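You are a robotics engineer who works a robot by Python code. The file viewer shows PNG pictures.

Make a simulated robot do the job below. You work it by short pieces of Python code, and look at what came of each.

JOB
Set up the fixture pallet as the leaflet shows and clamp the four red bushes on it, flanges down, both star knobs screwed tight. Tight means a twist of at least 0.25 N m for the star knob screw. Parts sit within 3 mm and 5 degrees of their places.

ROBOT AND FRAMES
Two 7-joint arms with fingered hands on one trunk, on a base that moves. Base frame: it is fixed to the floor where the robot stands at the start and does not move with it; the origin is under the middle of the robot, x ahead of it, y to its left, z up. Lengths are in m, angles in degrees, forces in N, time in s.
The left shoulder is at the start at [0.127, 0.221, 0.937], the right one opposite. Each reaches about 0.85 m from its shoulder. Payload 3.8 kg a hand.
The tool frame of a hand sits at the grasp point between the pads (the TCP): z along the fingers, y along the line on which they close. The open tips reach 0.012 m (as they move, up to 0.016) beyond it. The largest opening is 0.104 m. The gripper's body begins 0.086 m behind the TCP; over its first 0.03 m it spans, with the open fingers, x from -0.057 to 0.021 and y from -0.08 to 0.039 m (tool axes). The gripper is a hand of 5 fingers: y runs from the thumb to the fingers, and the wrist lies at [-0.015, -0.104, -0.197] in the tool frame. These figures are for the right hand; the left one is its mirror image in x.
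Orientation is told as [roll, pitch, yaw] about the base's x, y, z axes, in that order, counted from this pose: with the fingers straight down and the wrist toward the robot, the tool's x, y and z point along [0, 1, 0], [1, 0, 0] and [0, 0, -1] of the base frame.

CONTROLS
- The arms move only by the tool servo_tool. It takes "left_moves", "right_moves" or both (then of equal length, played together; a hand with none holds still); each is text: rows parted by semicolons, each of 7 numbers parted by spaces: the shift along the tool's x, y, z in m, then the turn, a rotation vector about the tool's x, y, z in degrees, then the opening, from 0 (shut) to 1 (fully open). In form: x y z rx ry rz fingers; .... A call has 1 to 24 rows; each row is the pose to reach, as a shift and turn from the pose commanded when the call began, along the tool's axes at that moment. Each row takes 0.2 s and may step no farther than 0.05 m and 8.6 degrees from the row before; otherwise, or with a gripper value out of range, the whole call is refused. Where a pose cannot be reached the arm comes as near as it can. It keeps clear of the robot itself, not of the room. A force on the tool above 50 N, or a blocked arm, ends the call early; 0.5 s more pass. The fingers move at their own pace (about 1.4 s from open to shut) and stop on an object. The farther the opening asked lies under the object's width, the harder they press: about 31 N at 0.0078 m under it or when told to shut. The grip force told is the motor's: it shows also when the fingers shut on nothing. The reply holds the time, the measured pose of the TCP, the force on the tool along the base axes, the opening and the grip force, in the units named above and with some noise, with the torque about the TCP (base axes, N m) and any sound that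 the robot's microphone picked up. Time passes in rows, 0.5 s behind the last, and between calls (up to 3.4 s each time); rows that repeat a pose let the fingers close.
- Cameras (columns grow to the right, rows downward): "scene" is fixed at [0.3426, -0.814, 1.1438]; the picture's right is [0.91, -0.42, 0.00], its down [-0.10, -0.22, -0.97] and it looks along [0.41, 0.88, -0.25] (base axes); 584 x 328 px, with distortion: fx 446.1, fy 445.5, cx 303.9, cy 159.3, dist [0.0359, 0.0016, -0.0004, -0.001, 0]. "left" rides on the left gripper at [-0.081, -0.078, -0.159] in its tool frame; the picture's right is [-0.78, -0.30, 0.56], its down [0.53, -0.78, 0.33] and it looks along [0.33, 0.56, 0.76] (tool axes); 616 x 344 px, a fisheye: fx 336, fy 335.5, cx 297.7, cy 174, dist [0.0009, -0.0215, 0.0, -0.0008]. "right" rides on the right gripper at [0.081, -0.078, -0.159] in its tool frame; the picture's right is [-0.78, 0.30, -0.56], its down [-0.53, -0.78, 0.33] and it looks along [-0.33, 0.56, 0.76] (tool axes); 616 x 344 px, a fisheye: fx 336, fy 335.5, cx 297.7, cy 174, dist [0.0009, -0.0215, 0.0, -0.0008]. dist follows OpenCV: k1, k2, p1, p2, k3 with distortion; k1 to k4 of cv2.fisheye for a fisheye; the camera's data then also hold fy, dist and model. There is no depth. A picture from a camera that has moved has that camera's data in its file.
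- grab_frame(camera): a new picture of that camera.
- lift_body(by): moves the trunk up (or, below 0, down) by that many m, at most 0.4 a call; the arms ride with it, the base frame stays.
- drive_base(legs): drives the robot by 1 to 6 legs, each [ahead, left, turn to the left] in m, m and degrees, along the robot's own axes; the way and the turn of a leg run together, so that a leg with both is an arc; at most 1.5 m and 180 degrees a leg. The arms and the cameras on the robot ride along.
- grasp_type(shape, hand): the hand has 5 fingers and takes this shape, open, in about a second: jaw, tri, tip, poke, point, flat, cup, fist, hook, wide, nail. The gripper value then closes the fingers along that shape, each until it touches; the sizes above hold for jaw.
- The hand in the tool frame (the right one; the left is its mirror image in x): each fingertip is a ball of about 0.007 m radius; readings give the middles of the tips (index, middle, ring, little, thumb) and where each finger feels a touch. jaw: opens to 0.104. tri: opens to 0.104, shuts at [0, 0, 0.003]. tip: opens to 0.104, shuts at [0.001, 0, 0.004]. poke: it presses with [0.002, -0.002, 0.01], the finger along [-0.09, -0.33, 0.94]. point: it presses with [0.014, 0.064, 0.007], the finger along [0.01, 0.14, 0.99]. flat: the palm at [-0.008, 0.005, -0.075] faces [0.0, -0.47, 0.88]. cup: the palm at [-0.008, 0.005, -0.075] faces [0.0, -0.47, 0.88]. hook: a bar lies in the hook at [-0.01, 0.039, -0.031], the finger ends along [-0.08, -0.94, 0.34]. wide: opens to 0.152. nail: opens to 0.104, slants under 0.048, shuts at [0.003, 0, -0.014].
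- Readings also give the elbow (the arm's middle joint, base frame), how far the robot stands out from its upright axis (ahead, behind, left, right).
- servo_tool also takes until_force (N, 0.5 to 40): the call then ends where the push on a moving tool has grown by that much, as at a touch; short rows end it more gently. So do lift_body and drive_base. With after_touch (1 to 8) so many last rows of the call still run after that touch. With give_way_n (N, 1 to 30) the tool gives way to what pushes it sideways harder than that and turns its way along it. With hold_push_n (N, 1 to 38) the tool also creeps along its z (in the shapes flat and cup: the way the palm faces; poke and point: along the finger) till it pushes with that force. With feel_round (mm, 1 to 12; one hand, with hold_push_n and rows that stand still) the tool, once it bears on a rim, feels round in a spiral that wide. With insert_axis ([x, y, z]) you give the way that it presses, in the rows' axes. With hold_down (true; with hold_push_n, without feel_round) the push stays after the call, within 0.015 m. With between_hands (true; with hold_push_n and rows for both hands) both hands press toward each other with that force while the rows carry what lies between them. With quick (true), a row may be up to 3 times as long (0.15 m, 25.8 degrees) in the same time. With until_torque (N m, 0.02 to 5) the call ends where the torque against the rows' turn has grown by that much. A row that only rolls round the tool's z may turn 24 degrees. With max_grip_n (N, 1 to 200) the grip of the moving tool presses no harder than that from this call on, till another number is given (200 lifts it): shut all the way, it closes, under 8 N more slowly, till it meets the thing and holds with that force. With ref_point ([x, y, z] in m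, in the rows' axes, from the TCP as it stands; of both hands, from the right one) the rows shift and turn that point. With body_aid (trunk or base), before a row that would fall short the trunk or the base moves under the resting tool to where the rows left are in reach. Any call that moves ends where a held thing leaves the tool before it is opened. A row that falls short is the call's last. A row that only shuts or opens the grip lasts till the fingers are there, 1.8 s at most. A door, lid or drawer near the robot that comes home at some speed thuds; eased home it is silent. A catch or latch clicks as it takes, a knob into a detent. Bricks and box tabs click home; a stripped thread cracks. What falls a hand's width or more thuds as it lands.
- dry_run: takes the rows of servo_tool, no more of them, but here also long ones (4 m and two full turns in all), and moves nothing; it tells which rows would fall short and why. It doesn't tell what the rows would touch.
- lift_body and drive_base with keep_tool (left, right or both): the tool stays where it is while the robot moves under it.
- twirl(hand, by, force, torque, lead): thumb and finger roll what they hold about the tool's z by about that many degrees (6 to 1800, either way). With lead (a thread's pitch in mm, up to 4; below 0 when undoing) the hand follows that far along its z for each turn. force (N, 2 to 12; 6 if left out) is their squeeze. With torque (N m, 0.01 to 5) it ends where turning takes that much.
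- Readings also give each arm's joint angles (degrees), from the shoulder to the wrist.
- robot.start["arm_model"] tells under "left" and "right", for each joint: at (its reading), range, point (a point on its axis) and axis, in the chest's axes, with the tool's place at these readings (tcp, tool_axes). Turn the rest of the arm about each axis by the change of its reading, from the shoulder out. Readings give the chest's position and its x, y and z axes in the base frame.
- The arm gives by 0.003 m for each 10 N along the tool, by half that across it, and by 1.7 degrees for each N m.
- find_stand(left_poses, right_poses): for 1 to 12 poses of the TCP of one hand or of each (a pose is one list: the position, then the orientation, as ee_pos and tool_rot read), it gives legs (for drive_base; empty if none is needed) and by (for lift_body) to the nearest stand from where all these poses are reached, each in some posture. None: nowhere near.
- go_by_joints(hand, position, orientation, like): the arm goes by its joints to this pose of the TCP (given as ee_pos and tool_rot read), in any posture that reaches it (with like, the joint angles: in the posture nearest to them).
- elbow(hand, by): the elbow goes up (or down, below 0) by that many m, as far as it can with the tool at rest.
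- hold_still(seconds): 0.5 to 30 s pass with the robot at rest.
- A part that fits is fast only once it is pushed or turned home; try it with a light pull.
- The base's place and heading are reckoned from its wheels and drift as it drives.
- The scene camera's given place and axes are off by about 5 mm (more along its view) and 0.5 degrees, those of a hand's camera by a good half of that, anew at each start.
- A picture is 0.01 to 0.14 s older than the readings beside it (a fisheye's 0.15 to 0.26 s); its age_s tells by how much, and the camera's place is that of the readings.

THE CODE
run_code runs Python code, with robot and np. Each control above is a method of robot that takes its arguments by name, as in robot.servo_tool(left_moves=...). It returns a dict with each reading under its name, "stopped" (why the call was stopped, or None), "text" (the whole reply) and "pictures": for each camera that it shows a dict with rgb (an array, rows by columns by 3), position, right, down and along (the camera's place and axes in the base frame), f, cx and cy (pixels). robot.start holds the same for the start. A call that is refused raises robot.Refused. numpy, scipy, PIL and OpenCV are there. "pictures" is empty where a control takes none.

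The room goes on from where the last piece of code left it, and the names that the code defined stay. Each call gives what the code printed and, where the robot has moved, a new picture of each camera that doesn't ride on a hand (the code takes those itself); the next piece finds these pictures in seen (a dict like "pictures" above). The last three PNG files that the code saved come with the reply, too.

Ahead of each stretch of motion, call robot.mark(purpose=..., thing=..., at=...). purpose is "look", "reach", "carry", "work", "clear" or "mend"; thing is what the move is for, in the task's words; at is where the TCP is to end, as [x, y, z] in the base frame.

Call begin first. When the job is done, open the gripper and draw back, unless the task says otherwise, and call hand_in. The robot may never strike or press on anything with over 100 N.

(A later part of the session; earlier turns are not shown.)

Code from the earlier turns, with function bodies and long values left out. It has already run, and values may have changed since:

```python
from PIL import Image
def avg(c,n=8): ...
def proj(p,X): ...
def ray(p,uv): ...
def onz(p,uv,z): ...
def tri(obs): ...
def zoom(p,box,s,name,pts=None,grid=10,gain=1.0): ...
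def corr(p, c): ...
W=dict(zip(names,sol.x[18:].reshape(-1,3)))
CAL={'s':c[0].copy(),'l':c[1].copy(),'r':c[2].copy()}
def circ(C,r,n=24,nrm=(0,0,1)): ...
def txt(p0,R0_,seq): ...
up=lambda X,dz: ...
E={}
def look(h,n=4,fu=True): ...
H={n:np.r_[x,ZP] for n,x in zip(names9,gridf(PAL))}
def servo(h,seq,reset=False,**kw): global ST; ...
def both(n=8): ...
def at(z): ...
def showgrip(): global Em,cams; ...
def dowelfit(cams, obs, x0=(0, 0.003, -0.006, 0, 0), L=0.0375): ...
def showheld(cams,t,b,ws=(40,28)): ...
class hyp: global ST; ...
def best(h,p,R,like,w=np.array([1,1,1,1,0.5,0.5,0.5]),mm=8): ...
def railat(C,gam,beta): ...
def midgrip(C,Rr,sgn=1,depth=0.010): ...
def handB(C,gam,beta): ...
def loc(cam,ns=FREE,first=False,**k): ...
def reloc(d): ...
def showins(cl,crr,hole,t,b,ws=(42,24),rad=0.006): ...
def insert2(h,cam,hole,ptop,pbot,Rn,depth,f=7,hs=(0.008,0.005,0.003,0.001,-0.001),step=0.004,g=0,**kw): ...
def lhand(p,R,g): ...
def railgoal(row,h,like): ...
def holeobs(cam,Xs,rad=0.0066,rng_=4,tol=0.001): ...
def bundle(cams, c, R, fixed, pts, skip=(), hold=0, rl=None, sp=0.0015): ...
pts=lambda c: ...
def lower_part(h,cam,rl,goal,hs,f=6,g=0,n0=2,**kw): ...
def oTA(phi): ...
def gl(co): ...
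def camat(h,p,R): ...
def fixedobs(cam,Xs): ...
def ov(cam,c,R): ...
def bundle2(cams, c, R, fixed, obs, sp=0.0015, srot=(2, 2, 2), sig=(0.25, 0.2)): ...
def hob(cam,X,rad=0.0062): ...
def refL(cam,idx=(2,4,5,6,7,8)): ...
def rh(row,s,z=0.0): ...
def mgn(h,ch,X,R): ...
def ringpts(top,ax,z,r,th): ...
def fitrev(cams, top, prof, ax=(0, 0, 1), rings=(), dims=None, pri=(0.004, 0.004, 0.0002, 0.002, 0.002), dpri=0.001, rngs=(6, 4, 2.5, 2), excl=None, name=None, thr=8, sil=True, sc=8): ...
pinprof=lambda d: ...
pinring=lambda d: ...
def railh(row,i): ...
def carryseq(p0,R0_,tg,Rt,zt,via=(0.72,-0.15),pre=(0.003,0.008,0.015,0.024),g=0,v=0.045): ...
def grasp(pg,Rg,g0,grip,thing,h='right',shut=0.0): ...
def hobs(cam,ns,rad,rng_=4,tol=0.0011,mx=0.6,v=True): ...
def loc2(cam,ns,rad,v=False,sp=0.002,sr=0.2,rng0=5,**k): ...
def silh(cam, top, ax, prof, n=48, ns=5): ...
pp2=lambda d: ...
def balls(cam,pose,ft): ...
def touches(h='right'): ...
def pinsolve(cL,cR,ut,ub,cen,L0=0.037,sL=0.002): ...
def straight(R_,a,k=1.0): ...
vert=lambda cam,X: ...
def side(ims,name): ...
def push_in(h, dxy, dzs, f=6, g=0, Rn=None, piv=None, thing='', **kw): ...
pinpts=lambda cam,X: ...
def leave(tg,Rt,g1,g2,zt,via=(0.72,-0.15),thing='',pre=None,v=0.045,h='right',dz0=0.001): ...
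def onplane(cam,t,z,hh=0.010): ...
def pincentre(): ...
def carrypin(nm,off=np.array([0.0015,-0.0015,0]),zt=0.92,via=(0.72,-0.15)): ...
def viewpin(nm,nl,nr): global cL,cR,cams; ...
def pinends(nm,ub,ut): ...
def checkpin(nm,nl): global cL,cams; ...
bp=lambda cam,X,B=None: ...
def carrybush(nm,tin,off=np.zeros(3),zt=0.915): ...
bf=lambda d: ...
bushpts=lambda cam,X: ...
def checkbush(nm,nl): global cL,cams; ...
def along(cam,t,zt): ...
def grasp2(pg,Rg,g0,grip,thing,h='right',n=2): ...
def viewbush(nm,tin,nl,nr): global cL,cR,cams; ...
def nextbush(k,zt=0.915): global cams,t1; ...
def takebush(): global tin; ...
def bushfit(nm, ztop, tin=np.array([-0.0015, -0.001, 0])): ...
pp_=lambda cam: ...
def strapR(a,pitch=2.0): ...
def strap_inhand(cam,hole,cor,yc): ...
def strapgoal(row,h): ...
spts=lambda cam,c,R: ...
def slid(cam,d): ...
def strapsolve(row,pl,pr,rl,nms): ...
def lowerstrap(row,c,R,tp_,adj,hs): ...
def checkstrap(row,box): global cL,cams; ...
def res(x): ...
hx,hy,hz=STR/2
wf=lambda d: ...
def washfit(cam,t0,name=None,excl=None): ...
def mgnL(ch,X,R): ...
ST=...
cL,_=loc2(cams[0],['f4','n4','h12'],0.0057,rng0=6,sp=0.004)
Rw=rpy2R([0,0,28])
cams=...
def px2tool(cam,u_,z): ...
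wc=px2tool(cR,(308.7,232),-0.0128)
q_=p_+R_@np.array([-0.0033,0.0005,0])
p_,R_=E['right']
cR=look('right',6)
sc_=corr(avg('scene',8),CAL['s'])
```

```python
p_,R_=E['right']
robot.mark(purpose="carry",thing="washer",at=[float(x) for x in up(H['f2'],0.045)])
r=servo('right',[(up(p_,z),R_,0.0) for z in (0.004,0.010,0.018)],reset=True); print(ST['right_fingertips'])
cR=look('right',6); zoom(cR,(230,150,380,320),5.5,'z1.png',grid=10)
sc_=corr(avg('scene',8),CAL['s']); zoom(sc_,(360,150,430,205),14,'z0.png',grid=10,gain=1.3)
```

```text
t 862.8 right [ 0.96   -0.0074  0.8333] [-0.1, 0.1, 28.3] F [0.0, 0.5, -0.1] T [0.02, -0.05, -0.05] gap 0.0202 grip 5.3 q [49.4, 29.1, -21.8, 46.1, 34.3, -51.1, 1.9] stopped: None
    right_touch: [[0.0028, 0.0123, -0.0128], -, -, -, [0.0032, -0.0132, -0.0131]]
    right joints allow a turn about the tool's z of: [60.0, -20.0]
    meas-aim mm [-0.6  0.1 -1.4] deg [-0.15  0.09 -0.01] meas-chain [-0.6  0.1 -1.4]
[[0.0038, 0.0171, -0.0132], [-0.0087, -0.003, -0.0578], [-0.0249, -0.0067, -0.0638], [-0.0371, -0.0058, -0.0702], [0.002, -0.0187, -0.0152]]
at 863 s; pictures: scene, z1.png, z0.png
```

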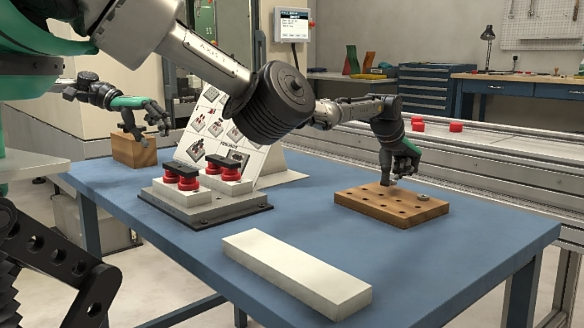

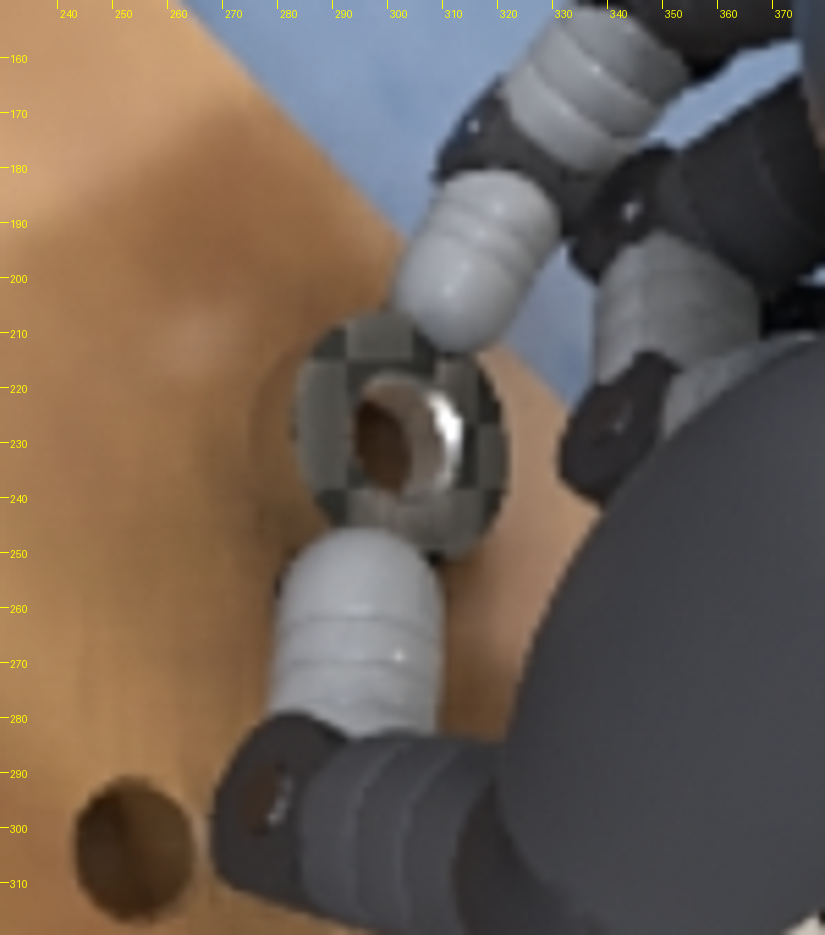

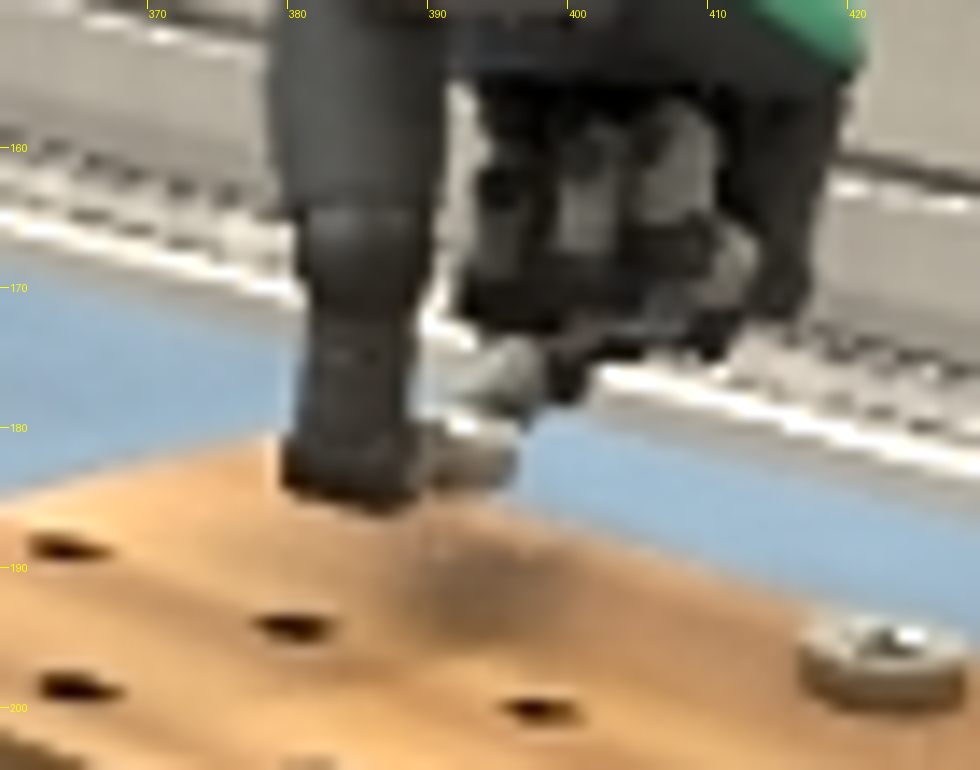

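```python
for nm,row,ul,ur in (('sf',2,(366.8,98.3),None),('sn',0,None,None)):
    gc,gR=strapgoal(row,0); H[nm]=gc+gR@np.array([-0.0011,-0.0014,0.0014+0.0053])
win=px2tool(cR,(302.3,229),-0.0125); print(win)
def carrywasher(nm,via):
    tg=up(H[nm],0.0067+0.007)-Rw@win
    sq=carryseq(*E['right'],tg,Rw,0.915,via=via,pre=(0.008,),v=0.036); d=robot.dry_run(right_moves=txt(*E['right'],sq))['text'].split('\n')[0]; print(len(sq),d)
    if 'every row' not in d: return False
    robot.mark(purpose="carry",thing="washer",at=[float(x) for x in tg]); r=servo('right',sq,reset=True); print(ST['right_fingertips']); return True
def viewwasher(nm):
    global cams,cL,cR
    cams=both(10); cL,_=loc2(cams[0],['f4','n4','h12'],0.0057); cR,_=loc2(cams[1],['f4','h12','h11','n4'],0.0064,v=True)
    u_=proj(cL,up(H[nm],0.008))[0].astype(int); pts=lambda cam:np.vstack([proj(cam,circ(H[nm],0.0063,12)),proj(cam,circ(cR['tool'][0]+cR['tool'][1]@win,0.013,16))])
    side([zoom(cL,(u_[0]-30,u_[1]-30,u_[0]+30,u_[1]+30),12,'z0.png',pts=pts(cL),grid=5,gain=1.6),zoom(cR,(260,195,340,270),10,'z0.png',pts=pts(cR),grid=5,gain=1.6)],'z0.png')
    Image.fromarray(np.hstack([c_['rgb'] for c_ in cams]).astype(np.uint8)).resize((1848,516)).save('b.png')
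if carrywasher('sf',(0.73,-0.15)): viewwasher('sf')
```

```text
[ 0.0028  0.0002 -0.0125]
16 every row is in reach
t 866.5 right [0.6138 0.1654 0.8934] [-0.1, 0.1, 28.3] F [-1.2, -0.9, -0.7] T [0.01, 0.02, 0.04] gap 0.0201 grip 5.4 q [29.0, 18.0, -42.8, 109.3, 1.9, -92.0, 51.3] stopped: None
    right_touch: [[0.0029, 0.0132, -0.012], -, -, -, [0.0038, -0.0132, -0.0138]]
    right joints allow a turn about the tool's z of: [50.0, -220.0]
    meas-aim mm [2.5 0.4 0.1] deg [-0.14  0.04  0.3 ] meas-chain [ 1.4  0.4 -1.5]
[[0.0038, 0.0171, -0.0132], [-0.0087, -0.003, -0.0578], [-0.0248, -0.0045, -0.0635], [-0.0371, -0.0058, -0.0702], [0.0029, -0.0191, -0.0153]]
pnp: tool shift mm [-0.4  2.3 -0.9] rms px 0.36
pnp: tool shift mm [-0.2  2.1 -1. ] rms px 0.35
pnp: tool shift mm [-0.6  3.4  1.5] rms px 0.47
   f4 [-0.3 -1.5] 6.3 0.2 40 
   h12 [ 0.3 -0.6] 6.9 0.1 40 
   h11 [ 0.3 -0.1] 6.7 0.15 40 
   n4 [ 0.1 -0.2] 6.4 0.13 40 
pnp: tool shift mm [-0.8  4.1  2.2] rms px 0.58
at 866 s; pictures: scene, z0.png, b.png
```

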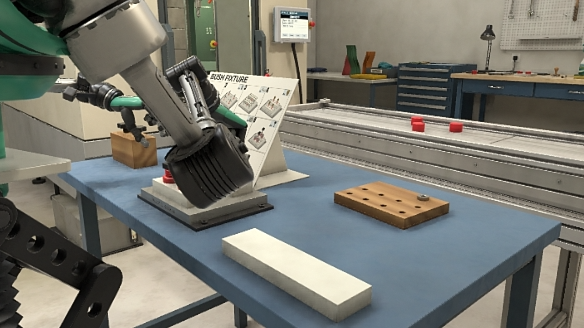

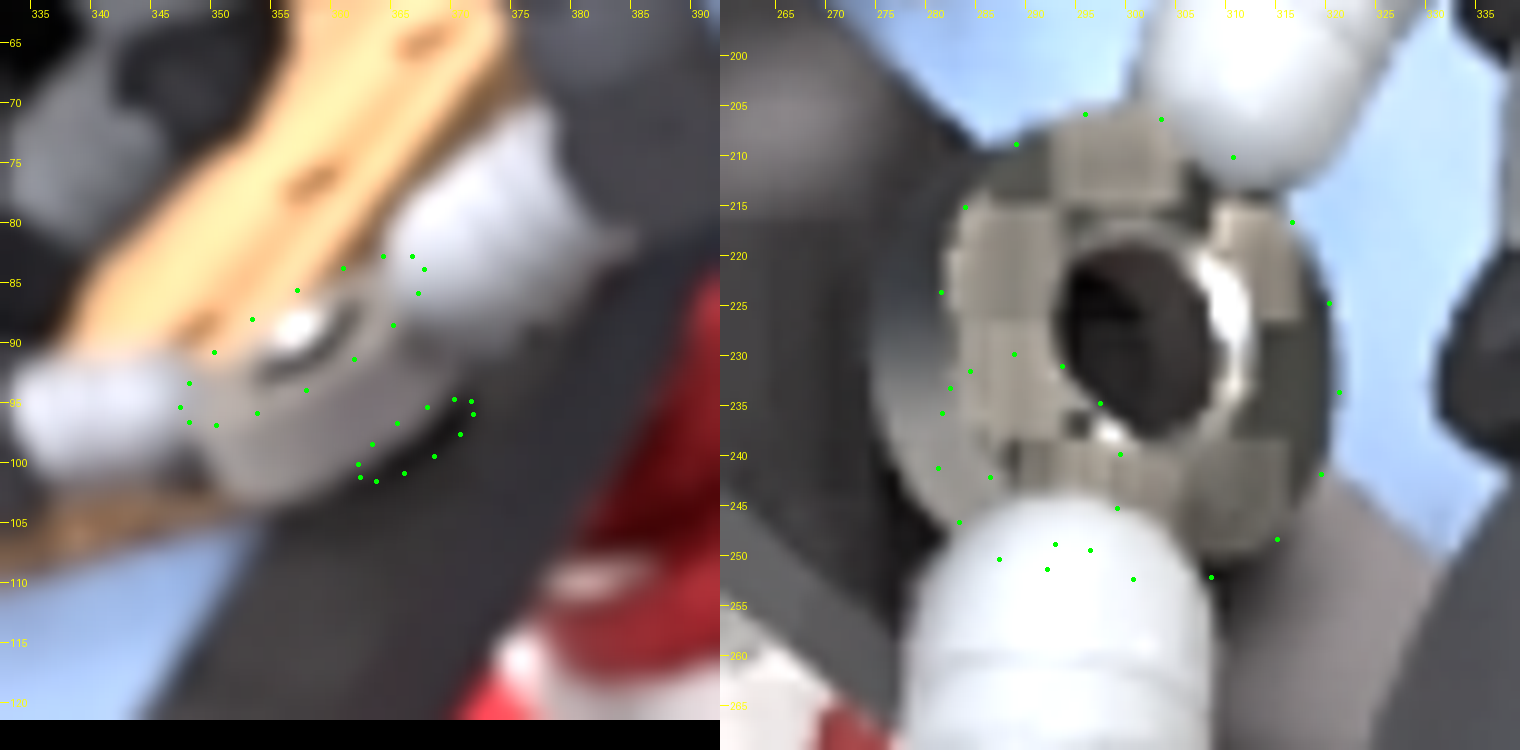

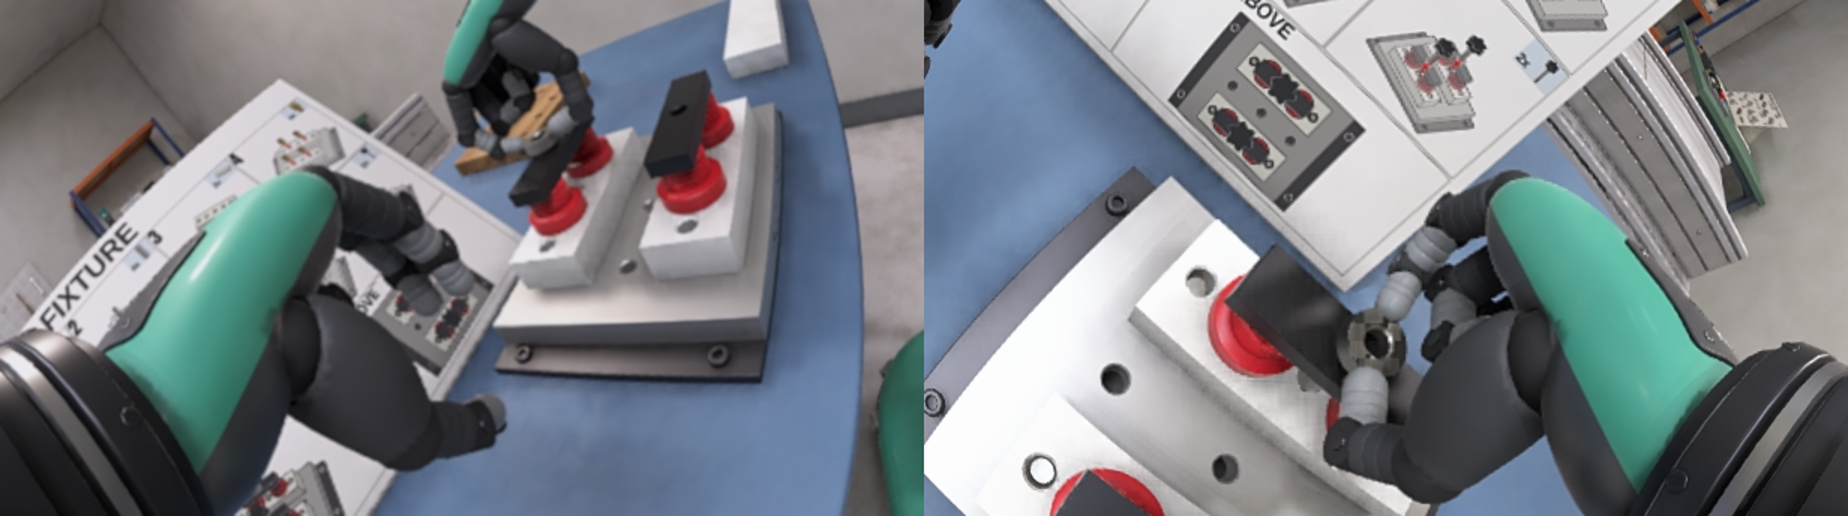

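```python
def strapm(nm,row):
    gc,gR=strapgoal(row,0); return up(H[nm],-hz),gR
c,R=strapm('sf',2)
zoom(cR,(190,150,350,290),7,'z1.png',pts=spts(cR,c,R),grid=10,gain=1.5)
zoom(cL,(330,70,400,145),12,'z0.png',pts=spts(cL,c,R),grid=5,gain=1.5)
```

```text
at 866 s; pictures: z1.png, z0.png
```

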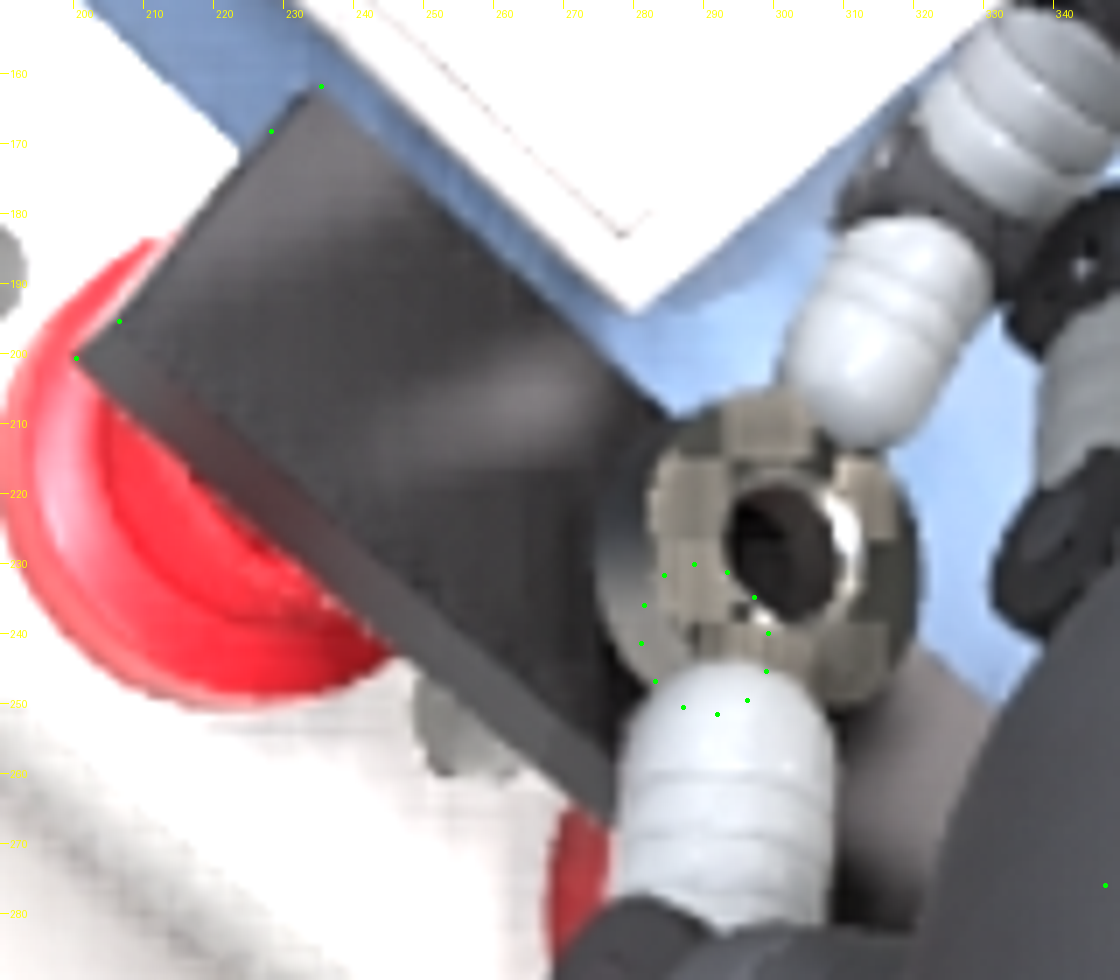

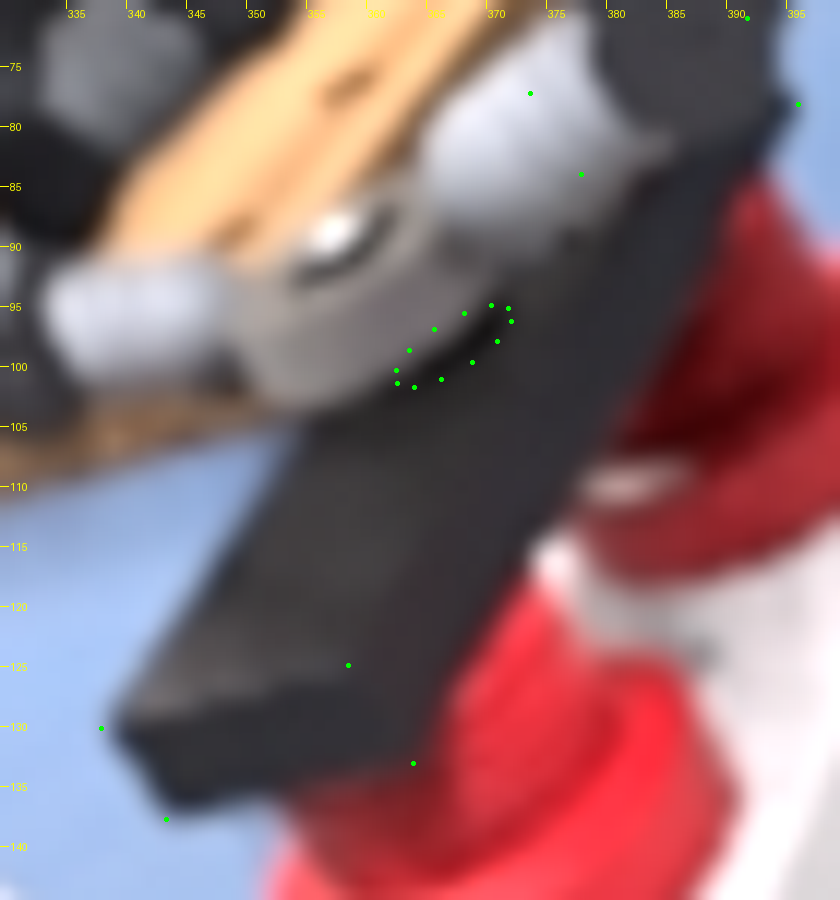

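```python
Xw,e=tri([(cL,np.array([357.7,89.8])),(cR,np.array([301.5,228.0]))]); print(((Xw-H['sf'])*1000).round(1),e)
c,R=strapm('sf',2)
for u_,z in (((285,209.3),H['sf'][2]),((330,249.3),H['sf'][2]),((250,176.3),H['sf'][2]),((275,266.5),H['sf'][2]-0.0105),((220,219.5),H['sf'][2]-0.0105),((234.3,161.5),H['sf'][2]),((199.5,200.5),H['sf'][2]-0.0105)):
    print(u_,(R.T@(onz(cR,np.array(u_,float),z)[0]-H['sf'])*1000).round(1))
print((R.T@(Xw-H['sf'])*1000).round(1), (R.T@(cR['tool'][0]+cR['tool'][1]@px2tool(cR,(301.5,228),-0.0125)-H['sf'])*1000).round(1))
```

```text
[ 0.4  4.6 15. ] [[-0.2, 0.1], [-0.1, 0.5]]
(285, 209.3) [ 13.2 -13.2   0. ]
(330, 249.3) [-25.5 -13.7   0. ]
(250, 176.3) [ 41.4 -13.4   0. ]
(275, 266.5) [ -4.3  14.1 -10.5]
(220, 219.5) [ 38.   14.2 -10.5]
(234.3, 161.5) [ 53.6 -13.4   0. ]
(199.5, 200.5) [ 53.4  14.  -10.5]
[ 4.3 -1.7 15. ] [ 4.3 -2.1 14.7]
at 866 s; pictures: none, as the robot has not moved
```

```python
d=R@np.array([-0.0038,0.0022,0])
r=push_in('right',d,(0.002,0.0045,0.0065,0.008,0.0095,0.011),f=2.5,thing='washer'); print(ST['right_fingertips'])
viewwasher('sf')
def washoff(nm,row,ul,ur):
    c,R=strapm(nm,row); Xw,e=tri([(cL,np.array(ul,float)),(cR,np.array(ur,float))]); print('stereo',(R.T@(Xw-H[nm])*1000).round(1),e,'on plane',(R.T@(onz(cR,np.array(ur,float),H[nm][2]+0.0067)[0]-H[nm])*1000).round(1))
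c,R=strapm('sf',2); zoom(cR,(190,150,350,290),6,'z1.png',pts=spts(cR,c,R),grid=10,gain=1.5)
```

```text
t 867.9 right [0.6112 0.1606 0.8876] [-0.1, 0.1, 27.8] F [0.7, 0.3, 1.4] T [0.01, -0.02, -0.01] gap 0.0201 grip 5.0 q [28.1, 18.4, -42.7, 109.8, 1.4, -91.8, 51.8] stopped: stopped in row 5 (right hand): the force on the tool changed by as much as was asked; the commanded pose now lies on the row's line, as far along as the tool got
    right_touch: [[0.003, 0.012, -0.0115], -, -, -, [0.0032, -0.0135, -0.0136]]
    right joints allow a turn about the tool's z of: [50.0, -230.0]
    stopped in row 5 (right hand): the force on the tool changed by as much as was asked; the commanded pose now lies on the row's line, as far along as the tool got
    meas-aim mm [-0.7 -0.1  6.5] deg [-0.07 -0.01 -0.58] meas-chain None
went down mm 4.546803171228353
[[0.0029, 0.0174, -0.014], [-0.0087, -0.003, -0.0578], [-0.0248, -0.0045, -0.0635], [-0.0371, -0.0058, -0.0702], [0.0029, -0.0191, -0.0153]]
pnp: tool shift mm [-0.3  2.3 -0.6] rms px 0.32
pnp: tool shift mm [-0.2  2.3 -0.6] rms px 0.32
pnp: tool shift mm [ 0.9  1.9 -0.2] rms px 0.54
   f4 [-0.2 -0.6] 6.5 0.15 40 
   h12 [0.1 0. ] 7.0 0.1 40 
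   h11 [0.4 0.4] 6.4 0.15 40 
   n4 [-0.5  0.2] 6.4 0.09 40 
pnp: tool shift mm [ 0.9  1.9 -0.2] rms px 0.55
at 868 s; pictures: scene, z0.png, b.png, z1.png
```

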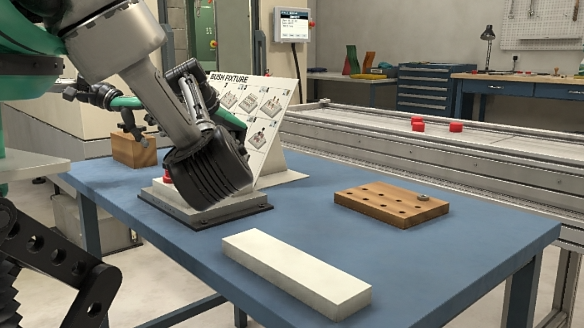

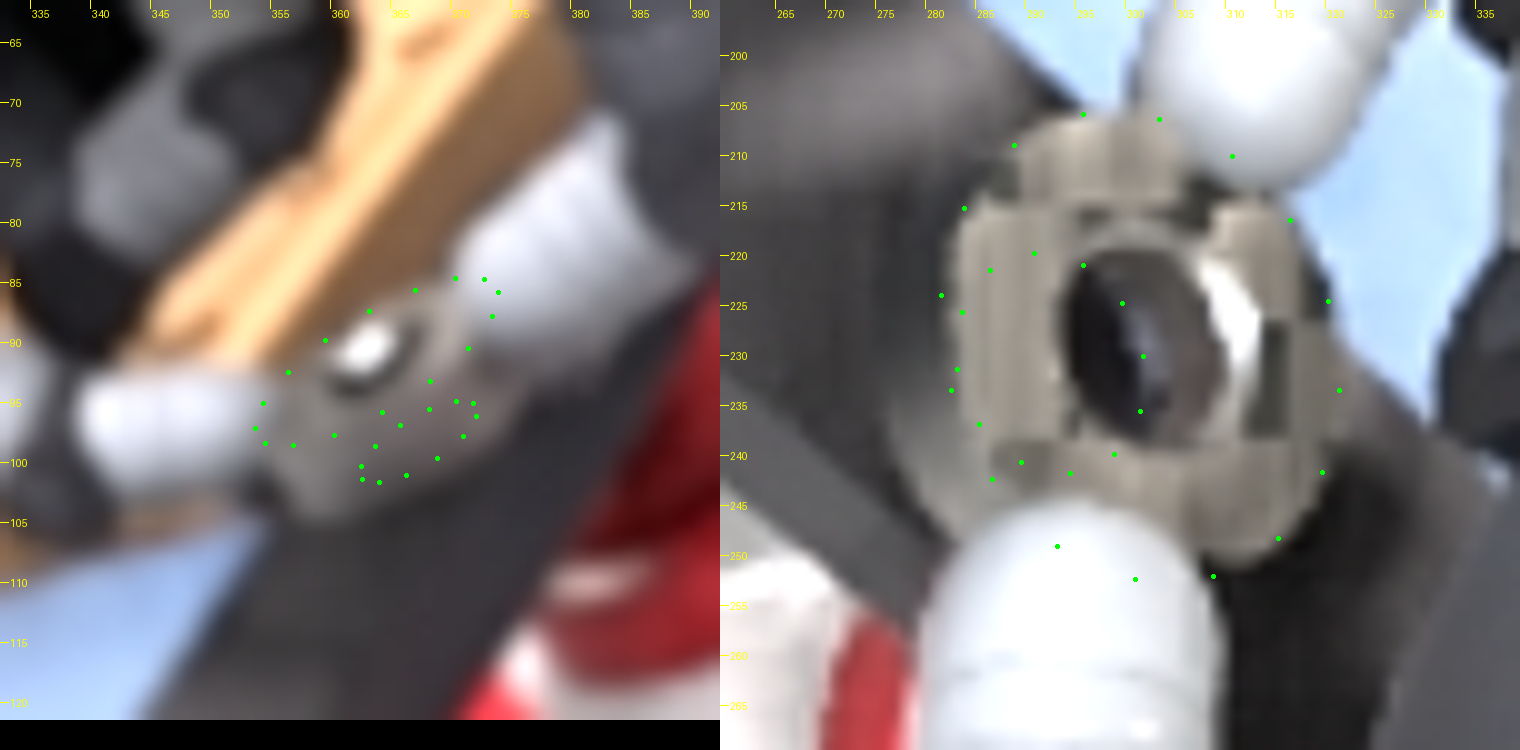

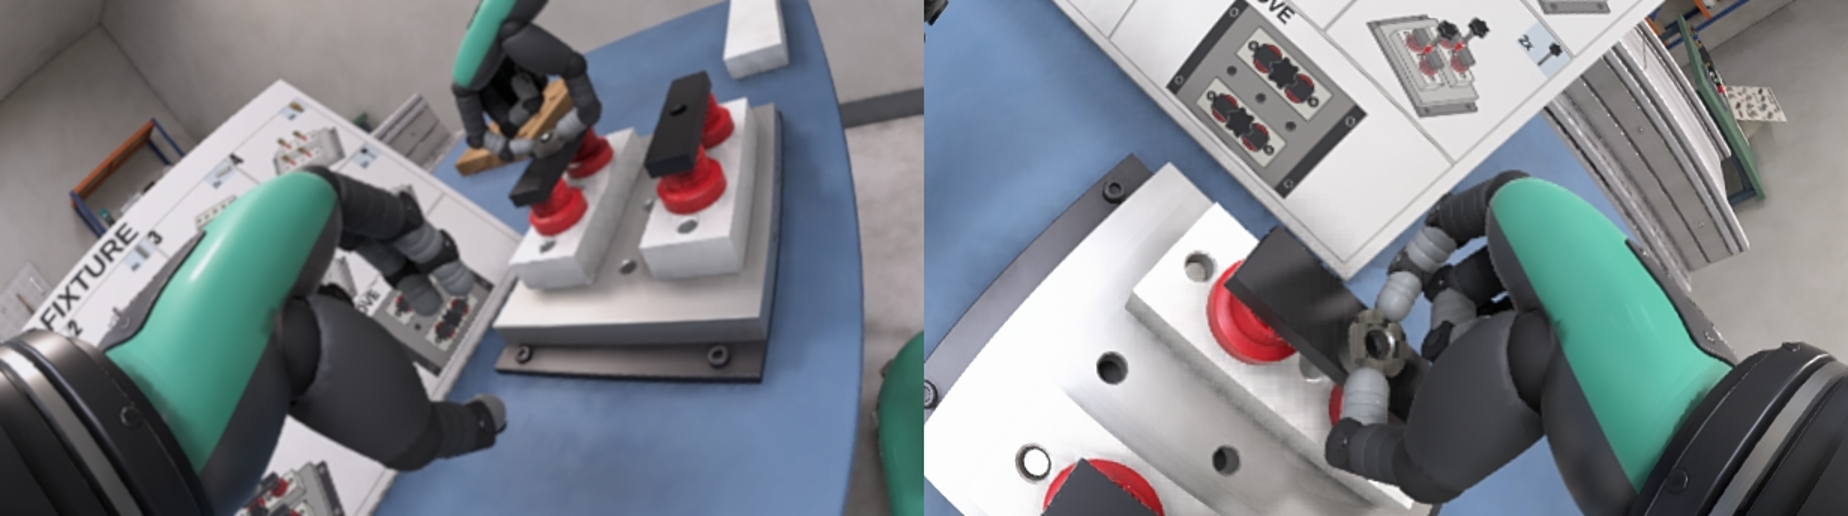

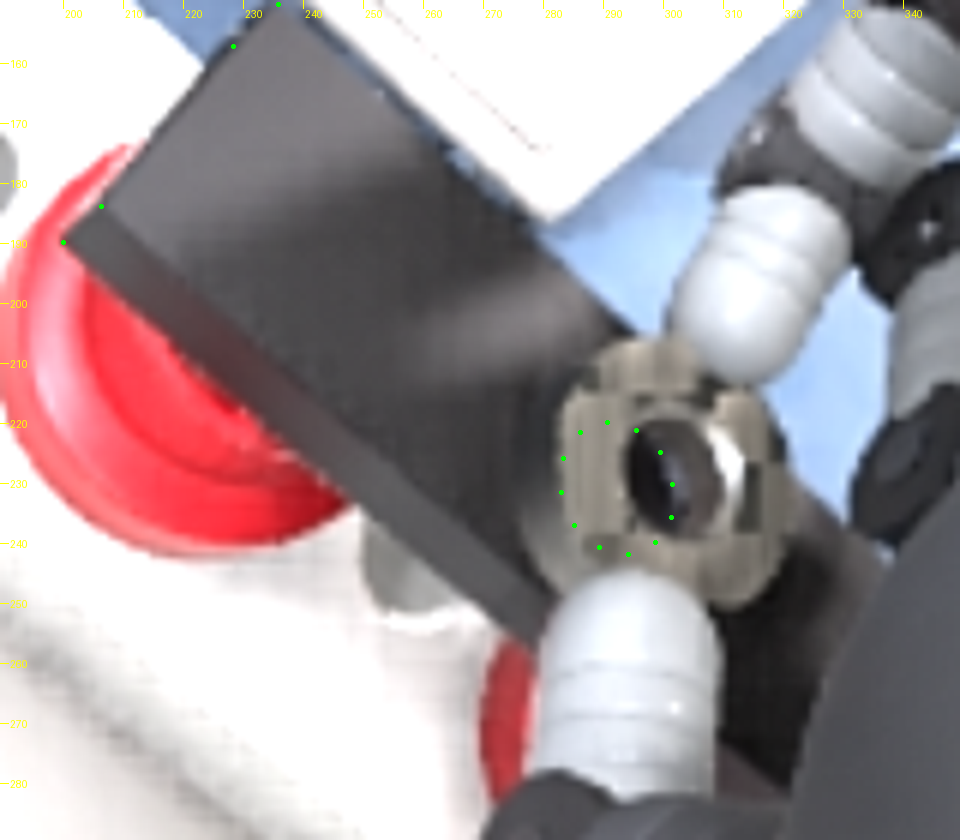

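```python
washoff('sf',2,(363.6,91.3),(302.3,228.3))
```

```text
stereo [-0.3  0.5  9.3] [[-0.1, 0.0], [-0.0, 0.2]] on plane [-1.4 -1.2  6.7]
at 868 s; pictures: none, as the robot has not moved
```

```python
wpts=lambda cam,X:np.vstack([proj(cam,circ(up(X,z),0.013,24)) for z in (0,0.0067)])
zoom(cL,(340,75,390,115),18,'z0.png',pts=wpts(cL,H['sf']),grid=5,gain=1.6)
cams2=both(16); cL2,_=loc2(cams2[0],['f4','n4','h12'],0.0057); zoom(cL2,(340,75,390,115),18,'z1.png',grid=5,gain=2.2)
```

```text
pnp: tool shift mm [-0.1  2.3 -0.7] rms px 0.31
pnp: tool shift mm [-0.1  2.3 -0.7] rms px 0.32
at 868 s; pictures: z0.png, z1.png
```

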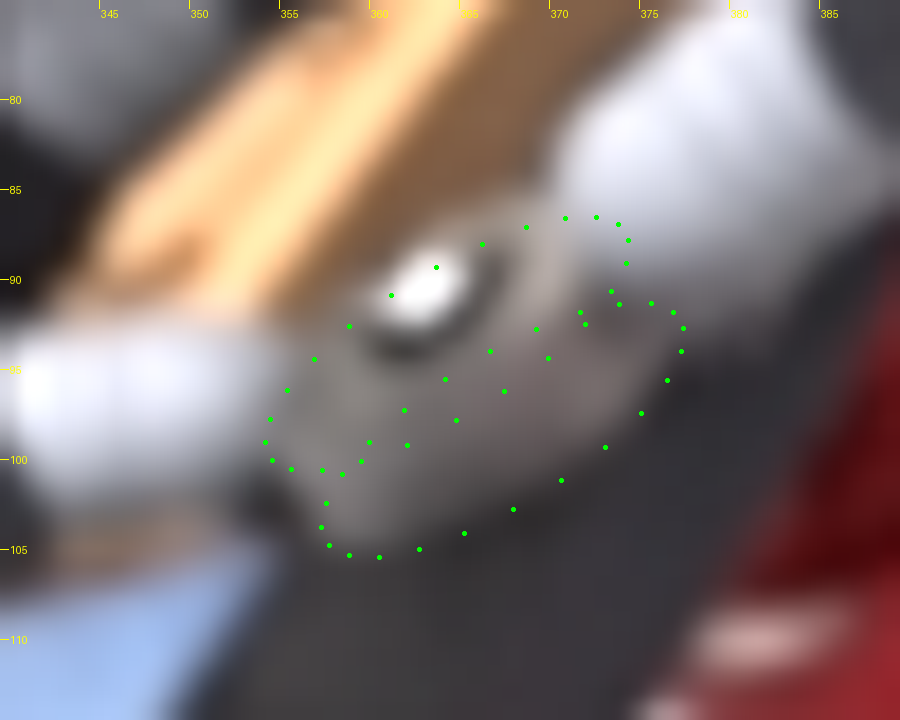

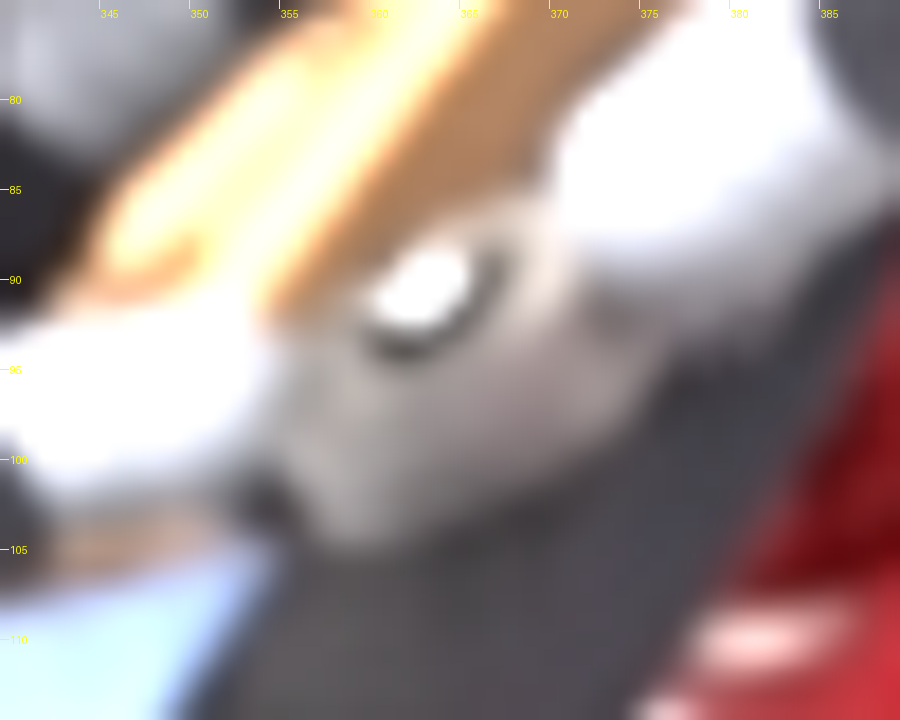

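```python
p_,R_=E['right']; tg=np.r_[W['w1n'][:2]+np.array([0.0005,-0.003]),0.838]
r=leave(tg,Rw,0.36,0.34,0.915,via=(0.73,-0.18),thing='washer',pre=[(p_,R_,0.36),(p_,R_,0.36),(up(p_,0.001),R_,0.36),(up(p_,0.006),R_,0.36)])
cams=both(8); cL,_=loc2(cams[0],['f4','n4','h12'],0.0057); cR=cams[1]; ft=np.array(ST['right_fingertips'])[[0,4]]; print(ft)
zoom(cL,(340,75,390,115),14,'z0.png',pts=wpts(cL,H['sf']),grid=5,gain=1.6)
zoom(cR,(220,150,380,320),5.5,'z1.png',grid=10,pts=np.vstack([balls(cR,cR['tool'],ft)]))
```

```text
t 872.8 right [ 0.9868 -0.0893  0.8369] [0.0, 0.1, 27.8] F [-0.3, 0.3, 0.3] T [0.02, 0.01, 0.01] gap 0.0364 grip 0.0 q [48.7, 34.9, -16.7, 41.9, 42.2, -50.4, -10.0] stopped: None
    right joints allow a turn about the tool's z of: [60.0, -10.0]
    meas-aim mm [ 2.4 -0.6 -1.1] deg [-0.05  0.09 -0.2 ] meas-chain [ 2.4 -0.6 -1.1]
pnp: tool shift mm [-0.3  2.2 -0.7] rms px 0.39
pnp: tool shift mm [-0.3  2.2 -0.7] rms px 0.39
[[ 0.0018  0.0254 -0.0139]
 [ 0.0009 -0.0258 -0.0159]]
at 873 s; pictures: scene, z0.png, z1.png
```

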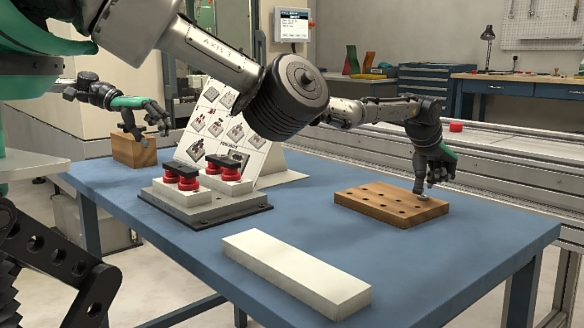

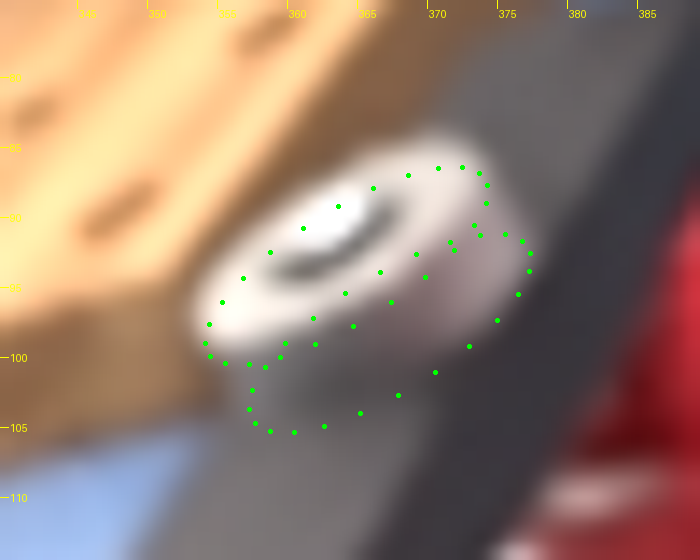

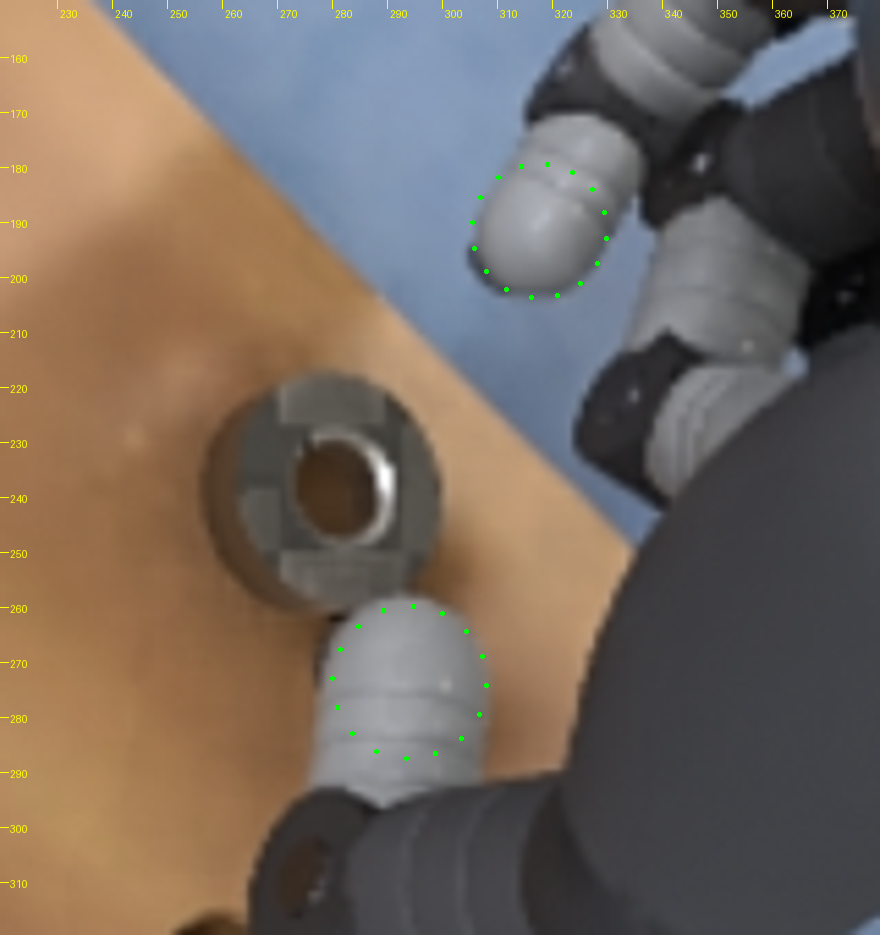

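```python
wc=px2tool(cR,(281.5,238.3),0.0075); print((wc*1000).round(1)); p_,R_=E['right']
b=p_+R_@np.array([wc[0]-0.0023,wc[1]+0.0,0])
robot.mark(purpose="reach",thing="washer",at=[float(x) for x in np.r_[b[:2],0.8175]])
r=servo('right',[(np.r_[b[:2],z],Rw,0.34) for z in (0.832,0.826,0.8225,0.821)],reset=True,until_force=3); print(ST['right_fingertips'])
cR=look('right',6); zoom(cR,(230,150,380,320),5.5,'z1.png',grid=10,pts=[(304,228.3)])
```

```text
[ 3.1 -1.6  7.5]
t 873.9 right [ 0.9838 -0.0894  0.8204] [0.0, 0.2, 28.3] F [0.4, 0.4, 0.2] T [-0.03, 0.04, 0.03] gap 0.0364 grip 0.0 q [48.9, 33.9, -16.6, 39.0, 42.9, -48.1, -12.2] stopped: None
    right joints allow a turn about the tool's z of: [60.0, -10.0]
    meas-aim mm [ 0.6 -0.4 -0.6] deg [-0.09  0.18  0.3 ] meas-chain [ 1.2 -0.6 -1.7]
[[0.0018, 0.0254, -0.0139], [-0.0087, -0.0045, -0.0483], [-0.0244, -0.0072, -0.0565], [-0.0374, -0.0075, -0.0624], [0.0009, -0.0258, -0.0159]]
at 874 s; pictures: scene, z1.png
```

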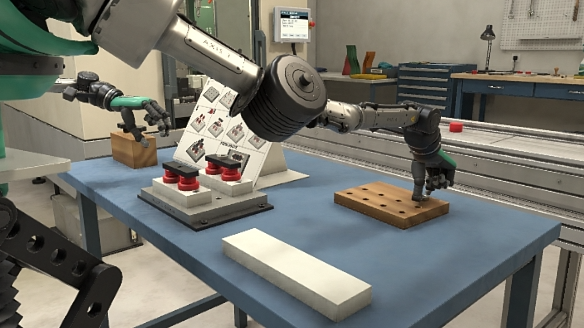

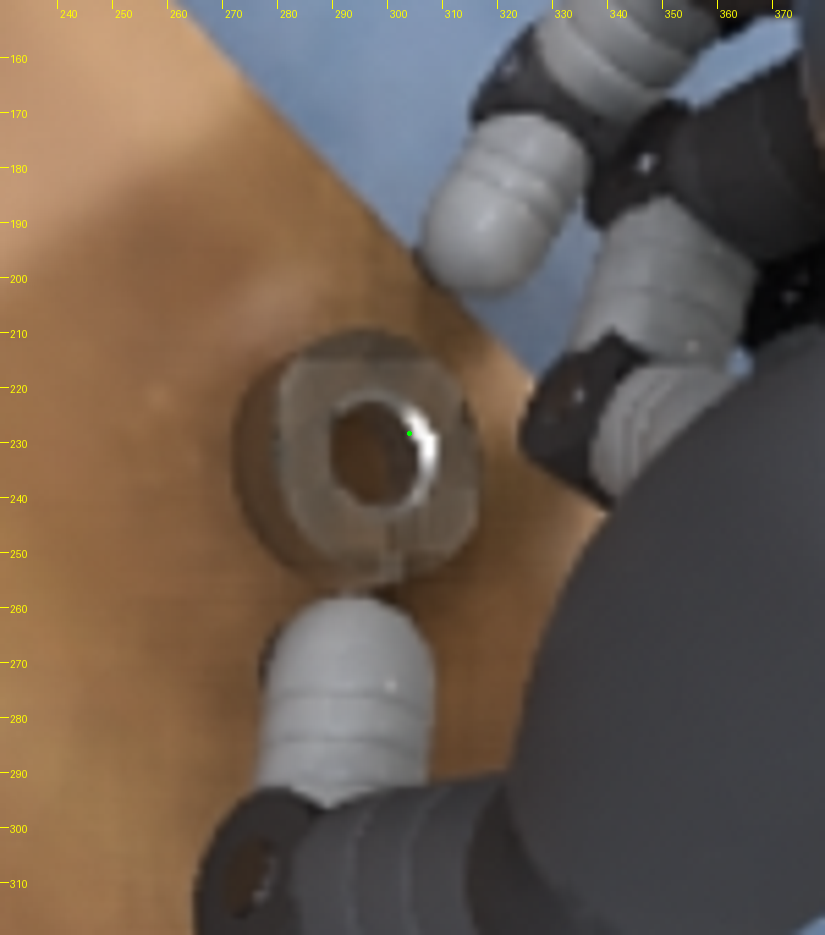

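```python
p_,R_=E['right']; q_=p_+R_@np.array([0.0005,-0.0013,0])
r=servo('right',[(up(q_,z),R_,0.30) for z in (0.0,-0.0015,-0.003,-0.0045,-0.006)],reset=True,until_force=3); print(ST['right_fingertips'])
cR=look('right',6); zoom(cR,(230,150,380,320),5.5,'z1.png',grid=10,pts=[(304,228.3)])
```

```text
t 875.2 right [ 0.9834 -0.0906  0.817 ] [0.0, 0.1, 28.3] F [1.3, 0.9, 1.7] T [0.04, -0.01, -0.03] gap 0.0316 grip 0.1 q [48.7, 33.6, -16.5, 38.4, 43.0, -47.4, -12.6] stopped: None
    right_touch: [[0.0052, 0.0189, -0.0076], -, -, -, -]
    right joints allow a turn about the tool's z of: [60.0, -10.0]
    meas-aim mm [ 0.4 -0.9  1.9] deg [-0.01  0.01  0.01] meas-chain [ 2.1 -1.7  0.9]
[[0.0017, 0.0235, -0.0144], [-0.0087, -0.0045, -0.0483], [-0.0244, -0.0072, -0.0565], [-0.0364, -0.0083, -0.0621], [0.0021, -0.0226, -0.0153]]
at 875 s; pictures: scene, z1.png
```

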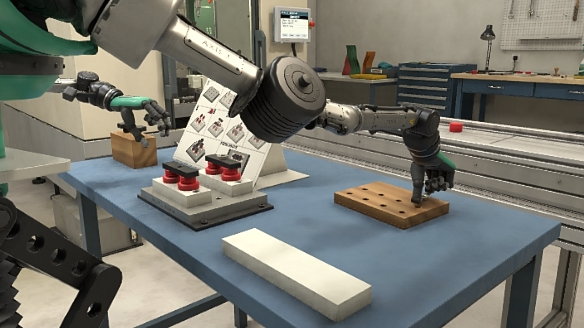

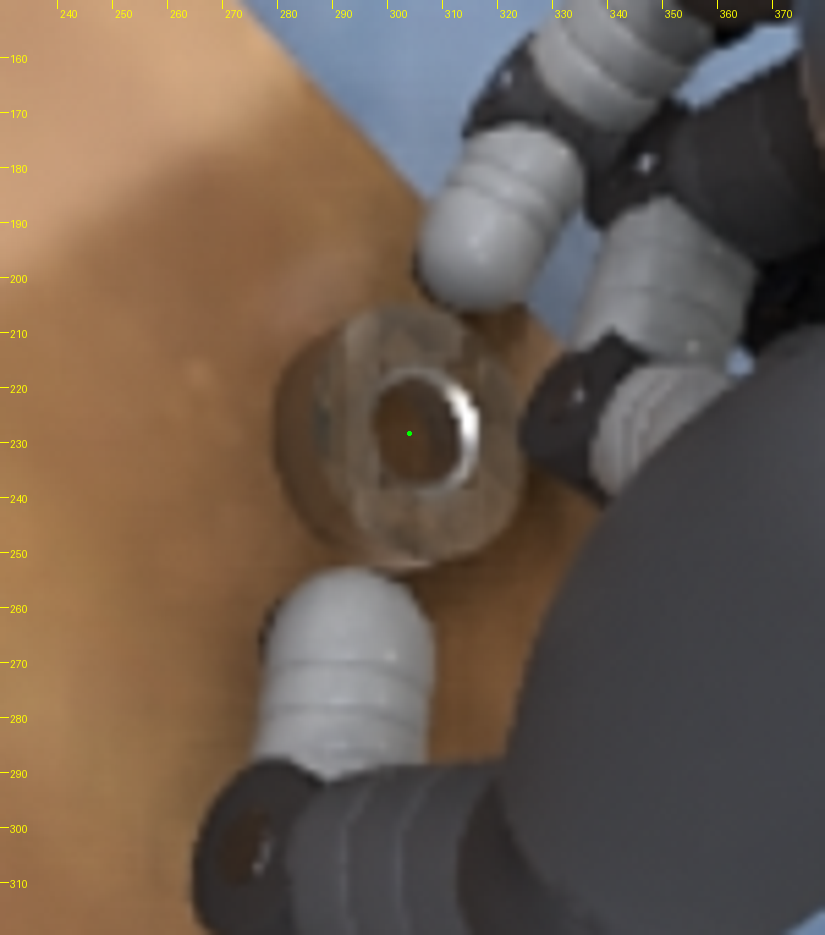

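```python
p_,R_=E['right']; q_=p_+R_@np.array([-0.0015,0,0])
r=servo('right',[(q_,R_,0.30)]+[(q_,R_,0.0)]*3,reset=True,hold_push_n=3,max_grip_n=5); print(ST['right_fingertips']); tc=touches()
if tc is not None and len(tc)==2 and ST['right_gripper_force']>4 and ST['right_finger_gap']>0.017:
    p_,R_=E['right']; robot.mark(purpose="carry",thing="washer",at=[float(x) for x in up(H['sn'],0.005)])
    r=servo('right',[(up(p_,z),R_,0.0) for z in (0.004,0.010,0.018)],reset=True); print(ST['right_fingertips'])
cR=look('right',6); zoom(cR,(230,150,380,320),5.5,'z1.png',grid=10,pts=[(302.3,229)])
```

```text
t 876.7 right [ 0.9827 -0.0912  0.8158] [0.0, 0.1, 28.3] F [0.6, 0.5, 2.8] T [0.03, -0.05, 0.02] gap 0.0231 grip 5.5 q [48.6, 33.6, -16.4, 38.3, 43.1, -47.3, -12.8] stopped: None
    right_mean force: [0.37, 0.47, 2.77]
    right_touch: [[0.004, 0.0149, -0.012], -, -, -, [0.0017, -0.0136, -0.0155]]
    right joints allow a turn about the tool's z of: [60.0, -10.0]
    meas-aim mm [-1.2 -0.2 -1.2] deg [-0.02  0.11 -0.06] meas-chain None
[[0.0029, 0.0178, -0.0155], [-0.0089, -0.0037, -0.0529], [-0.0248, -0.0073, -0.0608], [-0.0362, -0.0074, -0.0662], [0.002, -0.0189, -0.0157]]
t 877.8 right [ 0.9837 -0.0913  0.8328] [-0.1, 0.3, 28.3] F [-0.2, -1.5, -0.3] T [0.01, 0.0, 0.0] gap 0.0223 grip 4.4 q [47.7, 35.1, -16.3, 42.8, 42.4, -50.3, -10.4] stopped: None
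    right_touch: [[0.003, 0.0131, -0.0137], -, -, -, [0.0016, -0.0122, -0.0154]]
    right joints allow a turn about the tool's z of: [60.0, -20.0]
    meas-aim mm [ 1.  -0.1 -1. ] deg [-0.18  0.13  0.  ] meas-chain [ 1.  -0.1 -1. ]
[[0.0023, 0.018, -0.0142], [-0.0087, -0.0035, -0.0564], [-0.0245, -0.0049, -0.0637], [-0.0369, -0.0064, -0.069], [0.0024, -0.0193, -0.0148]]
at 878 s; pictures: scene, z1.png
```

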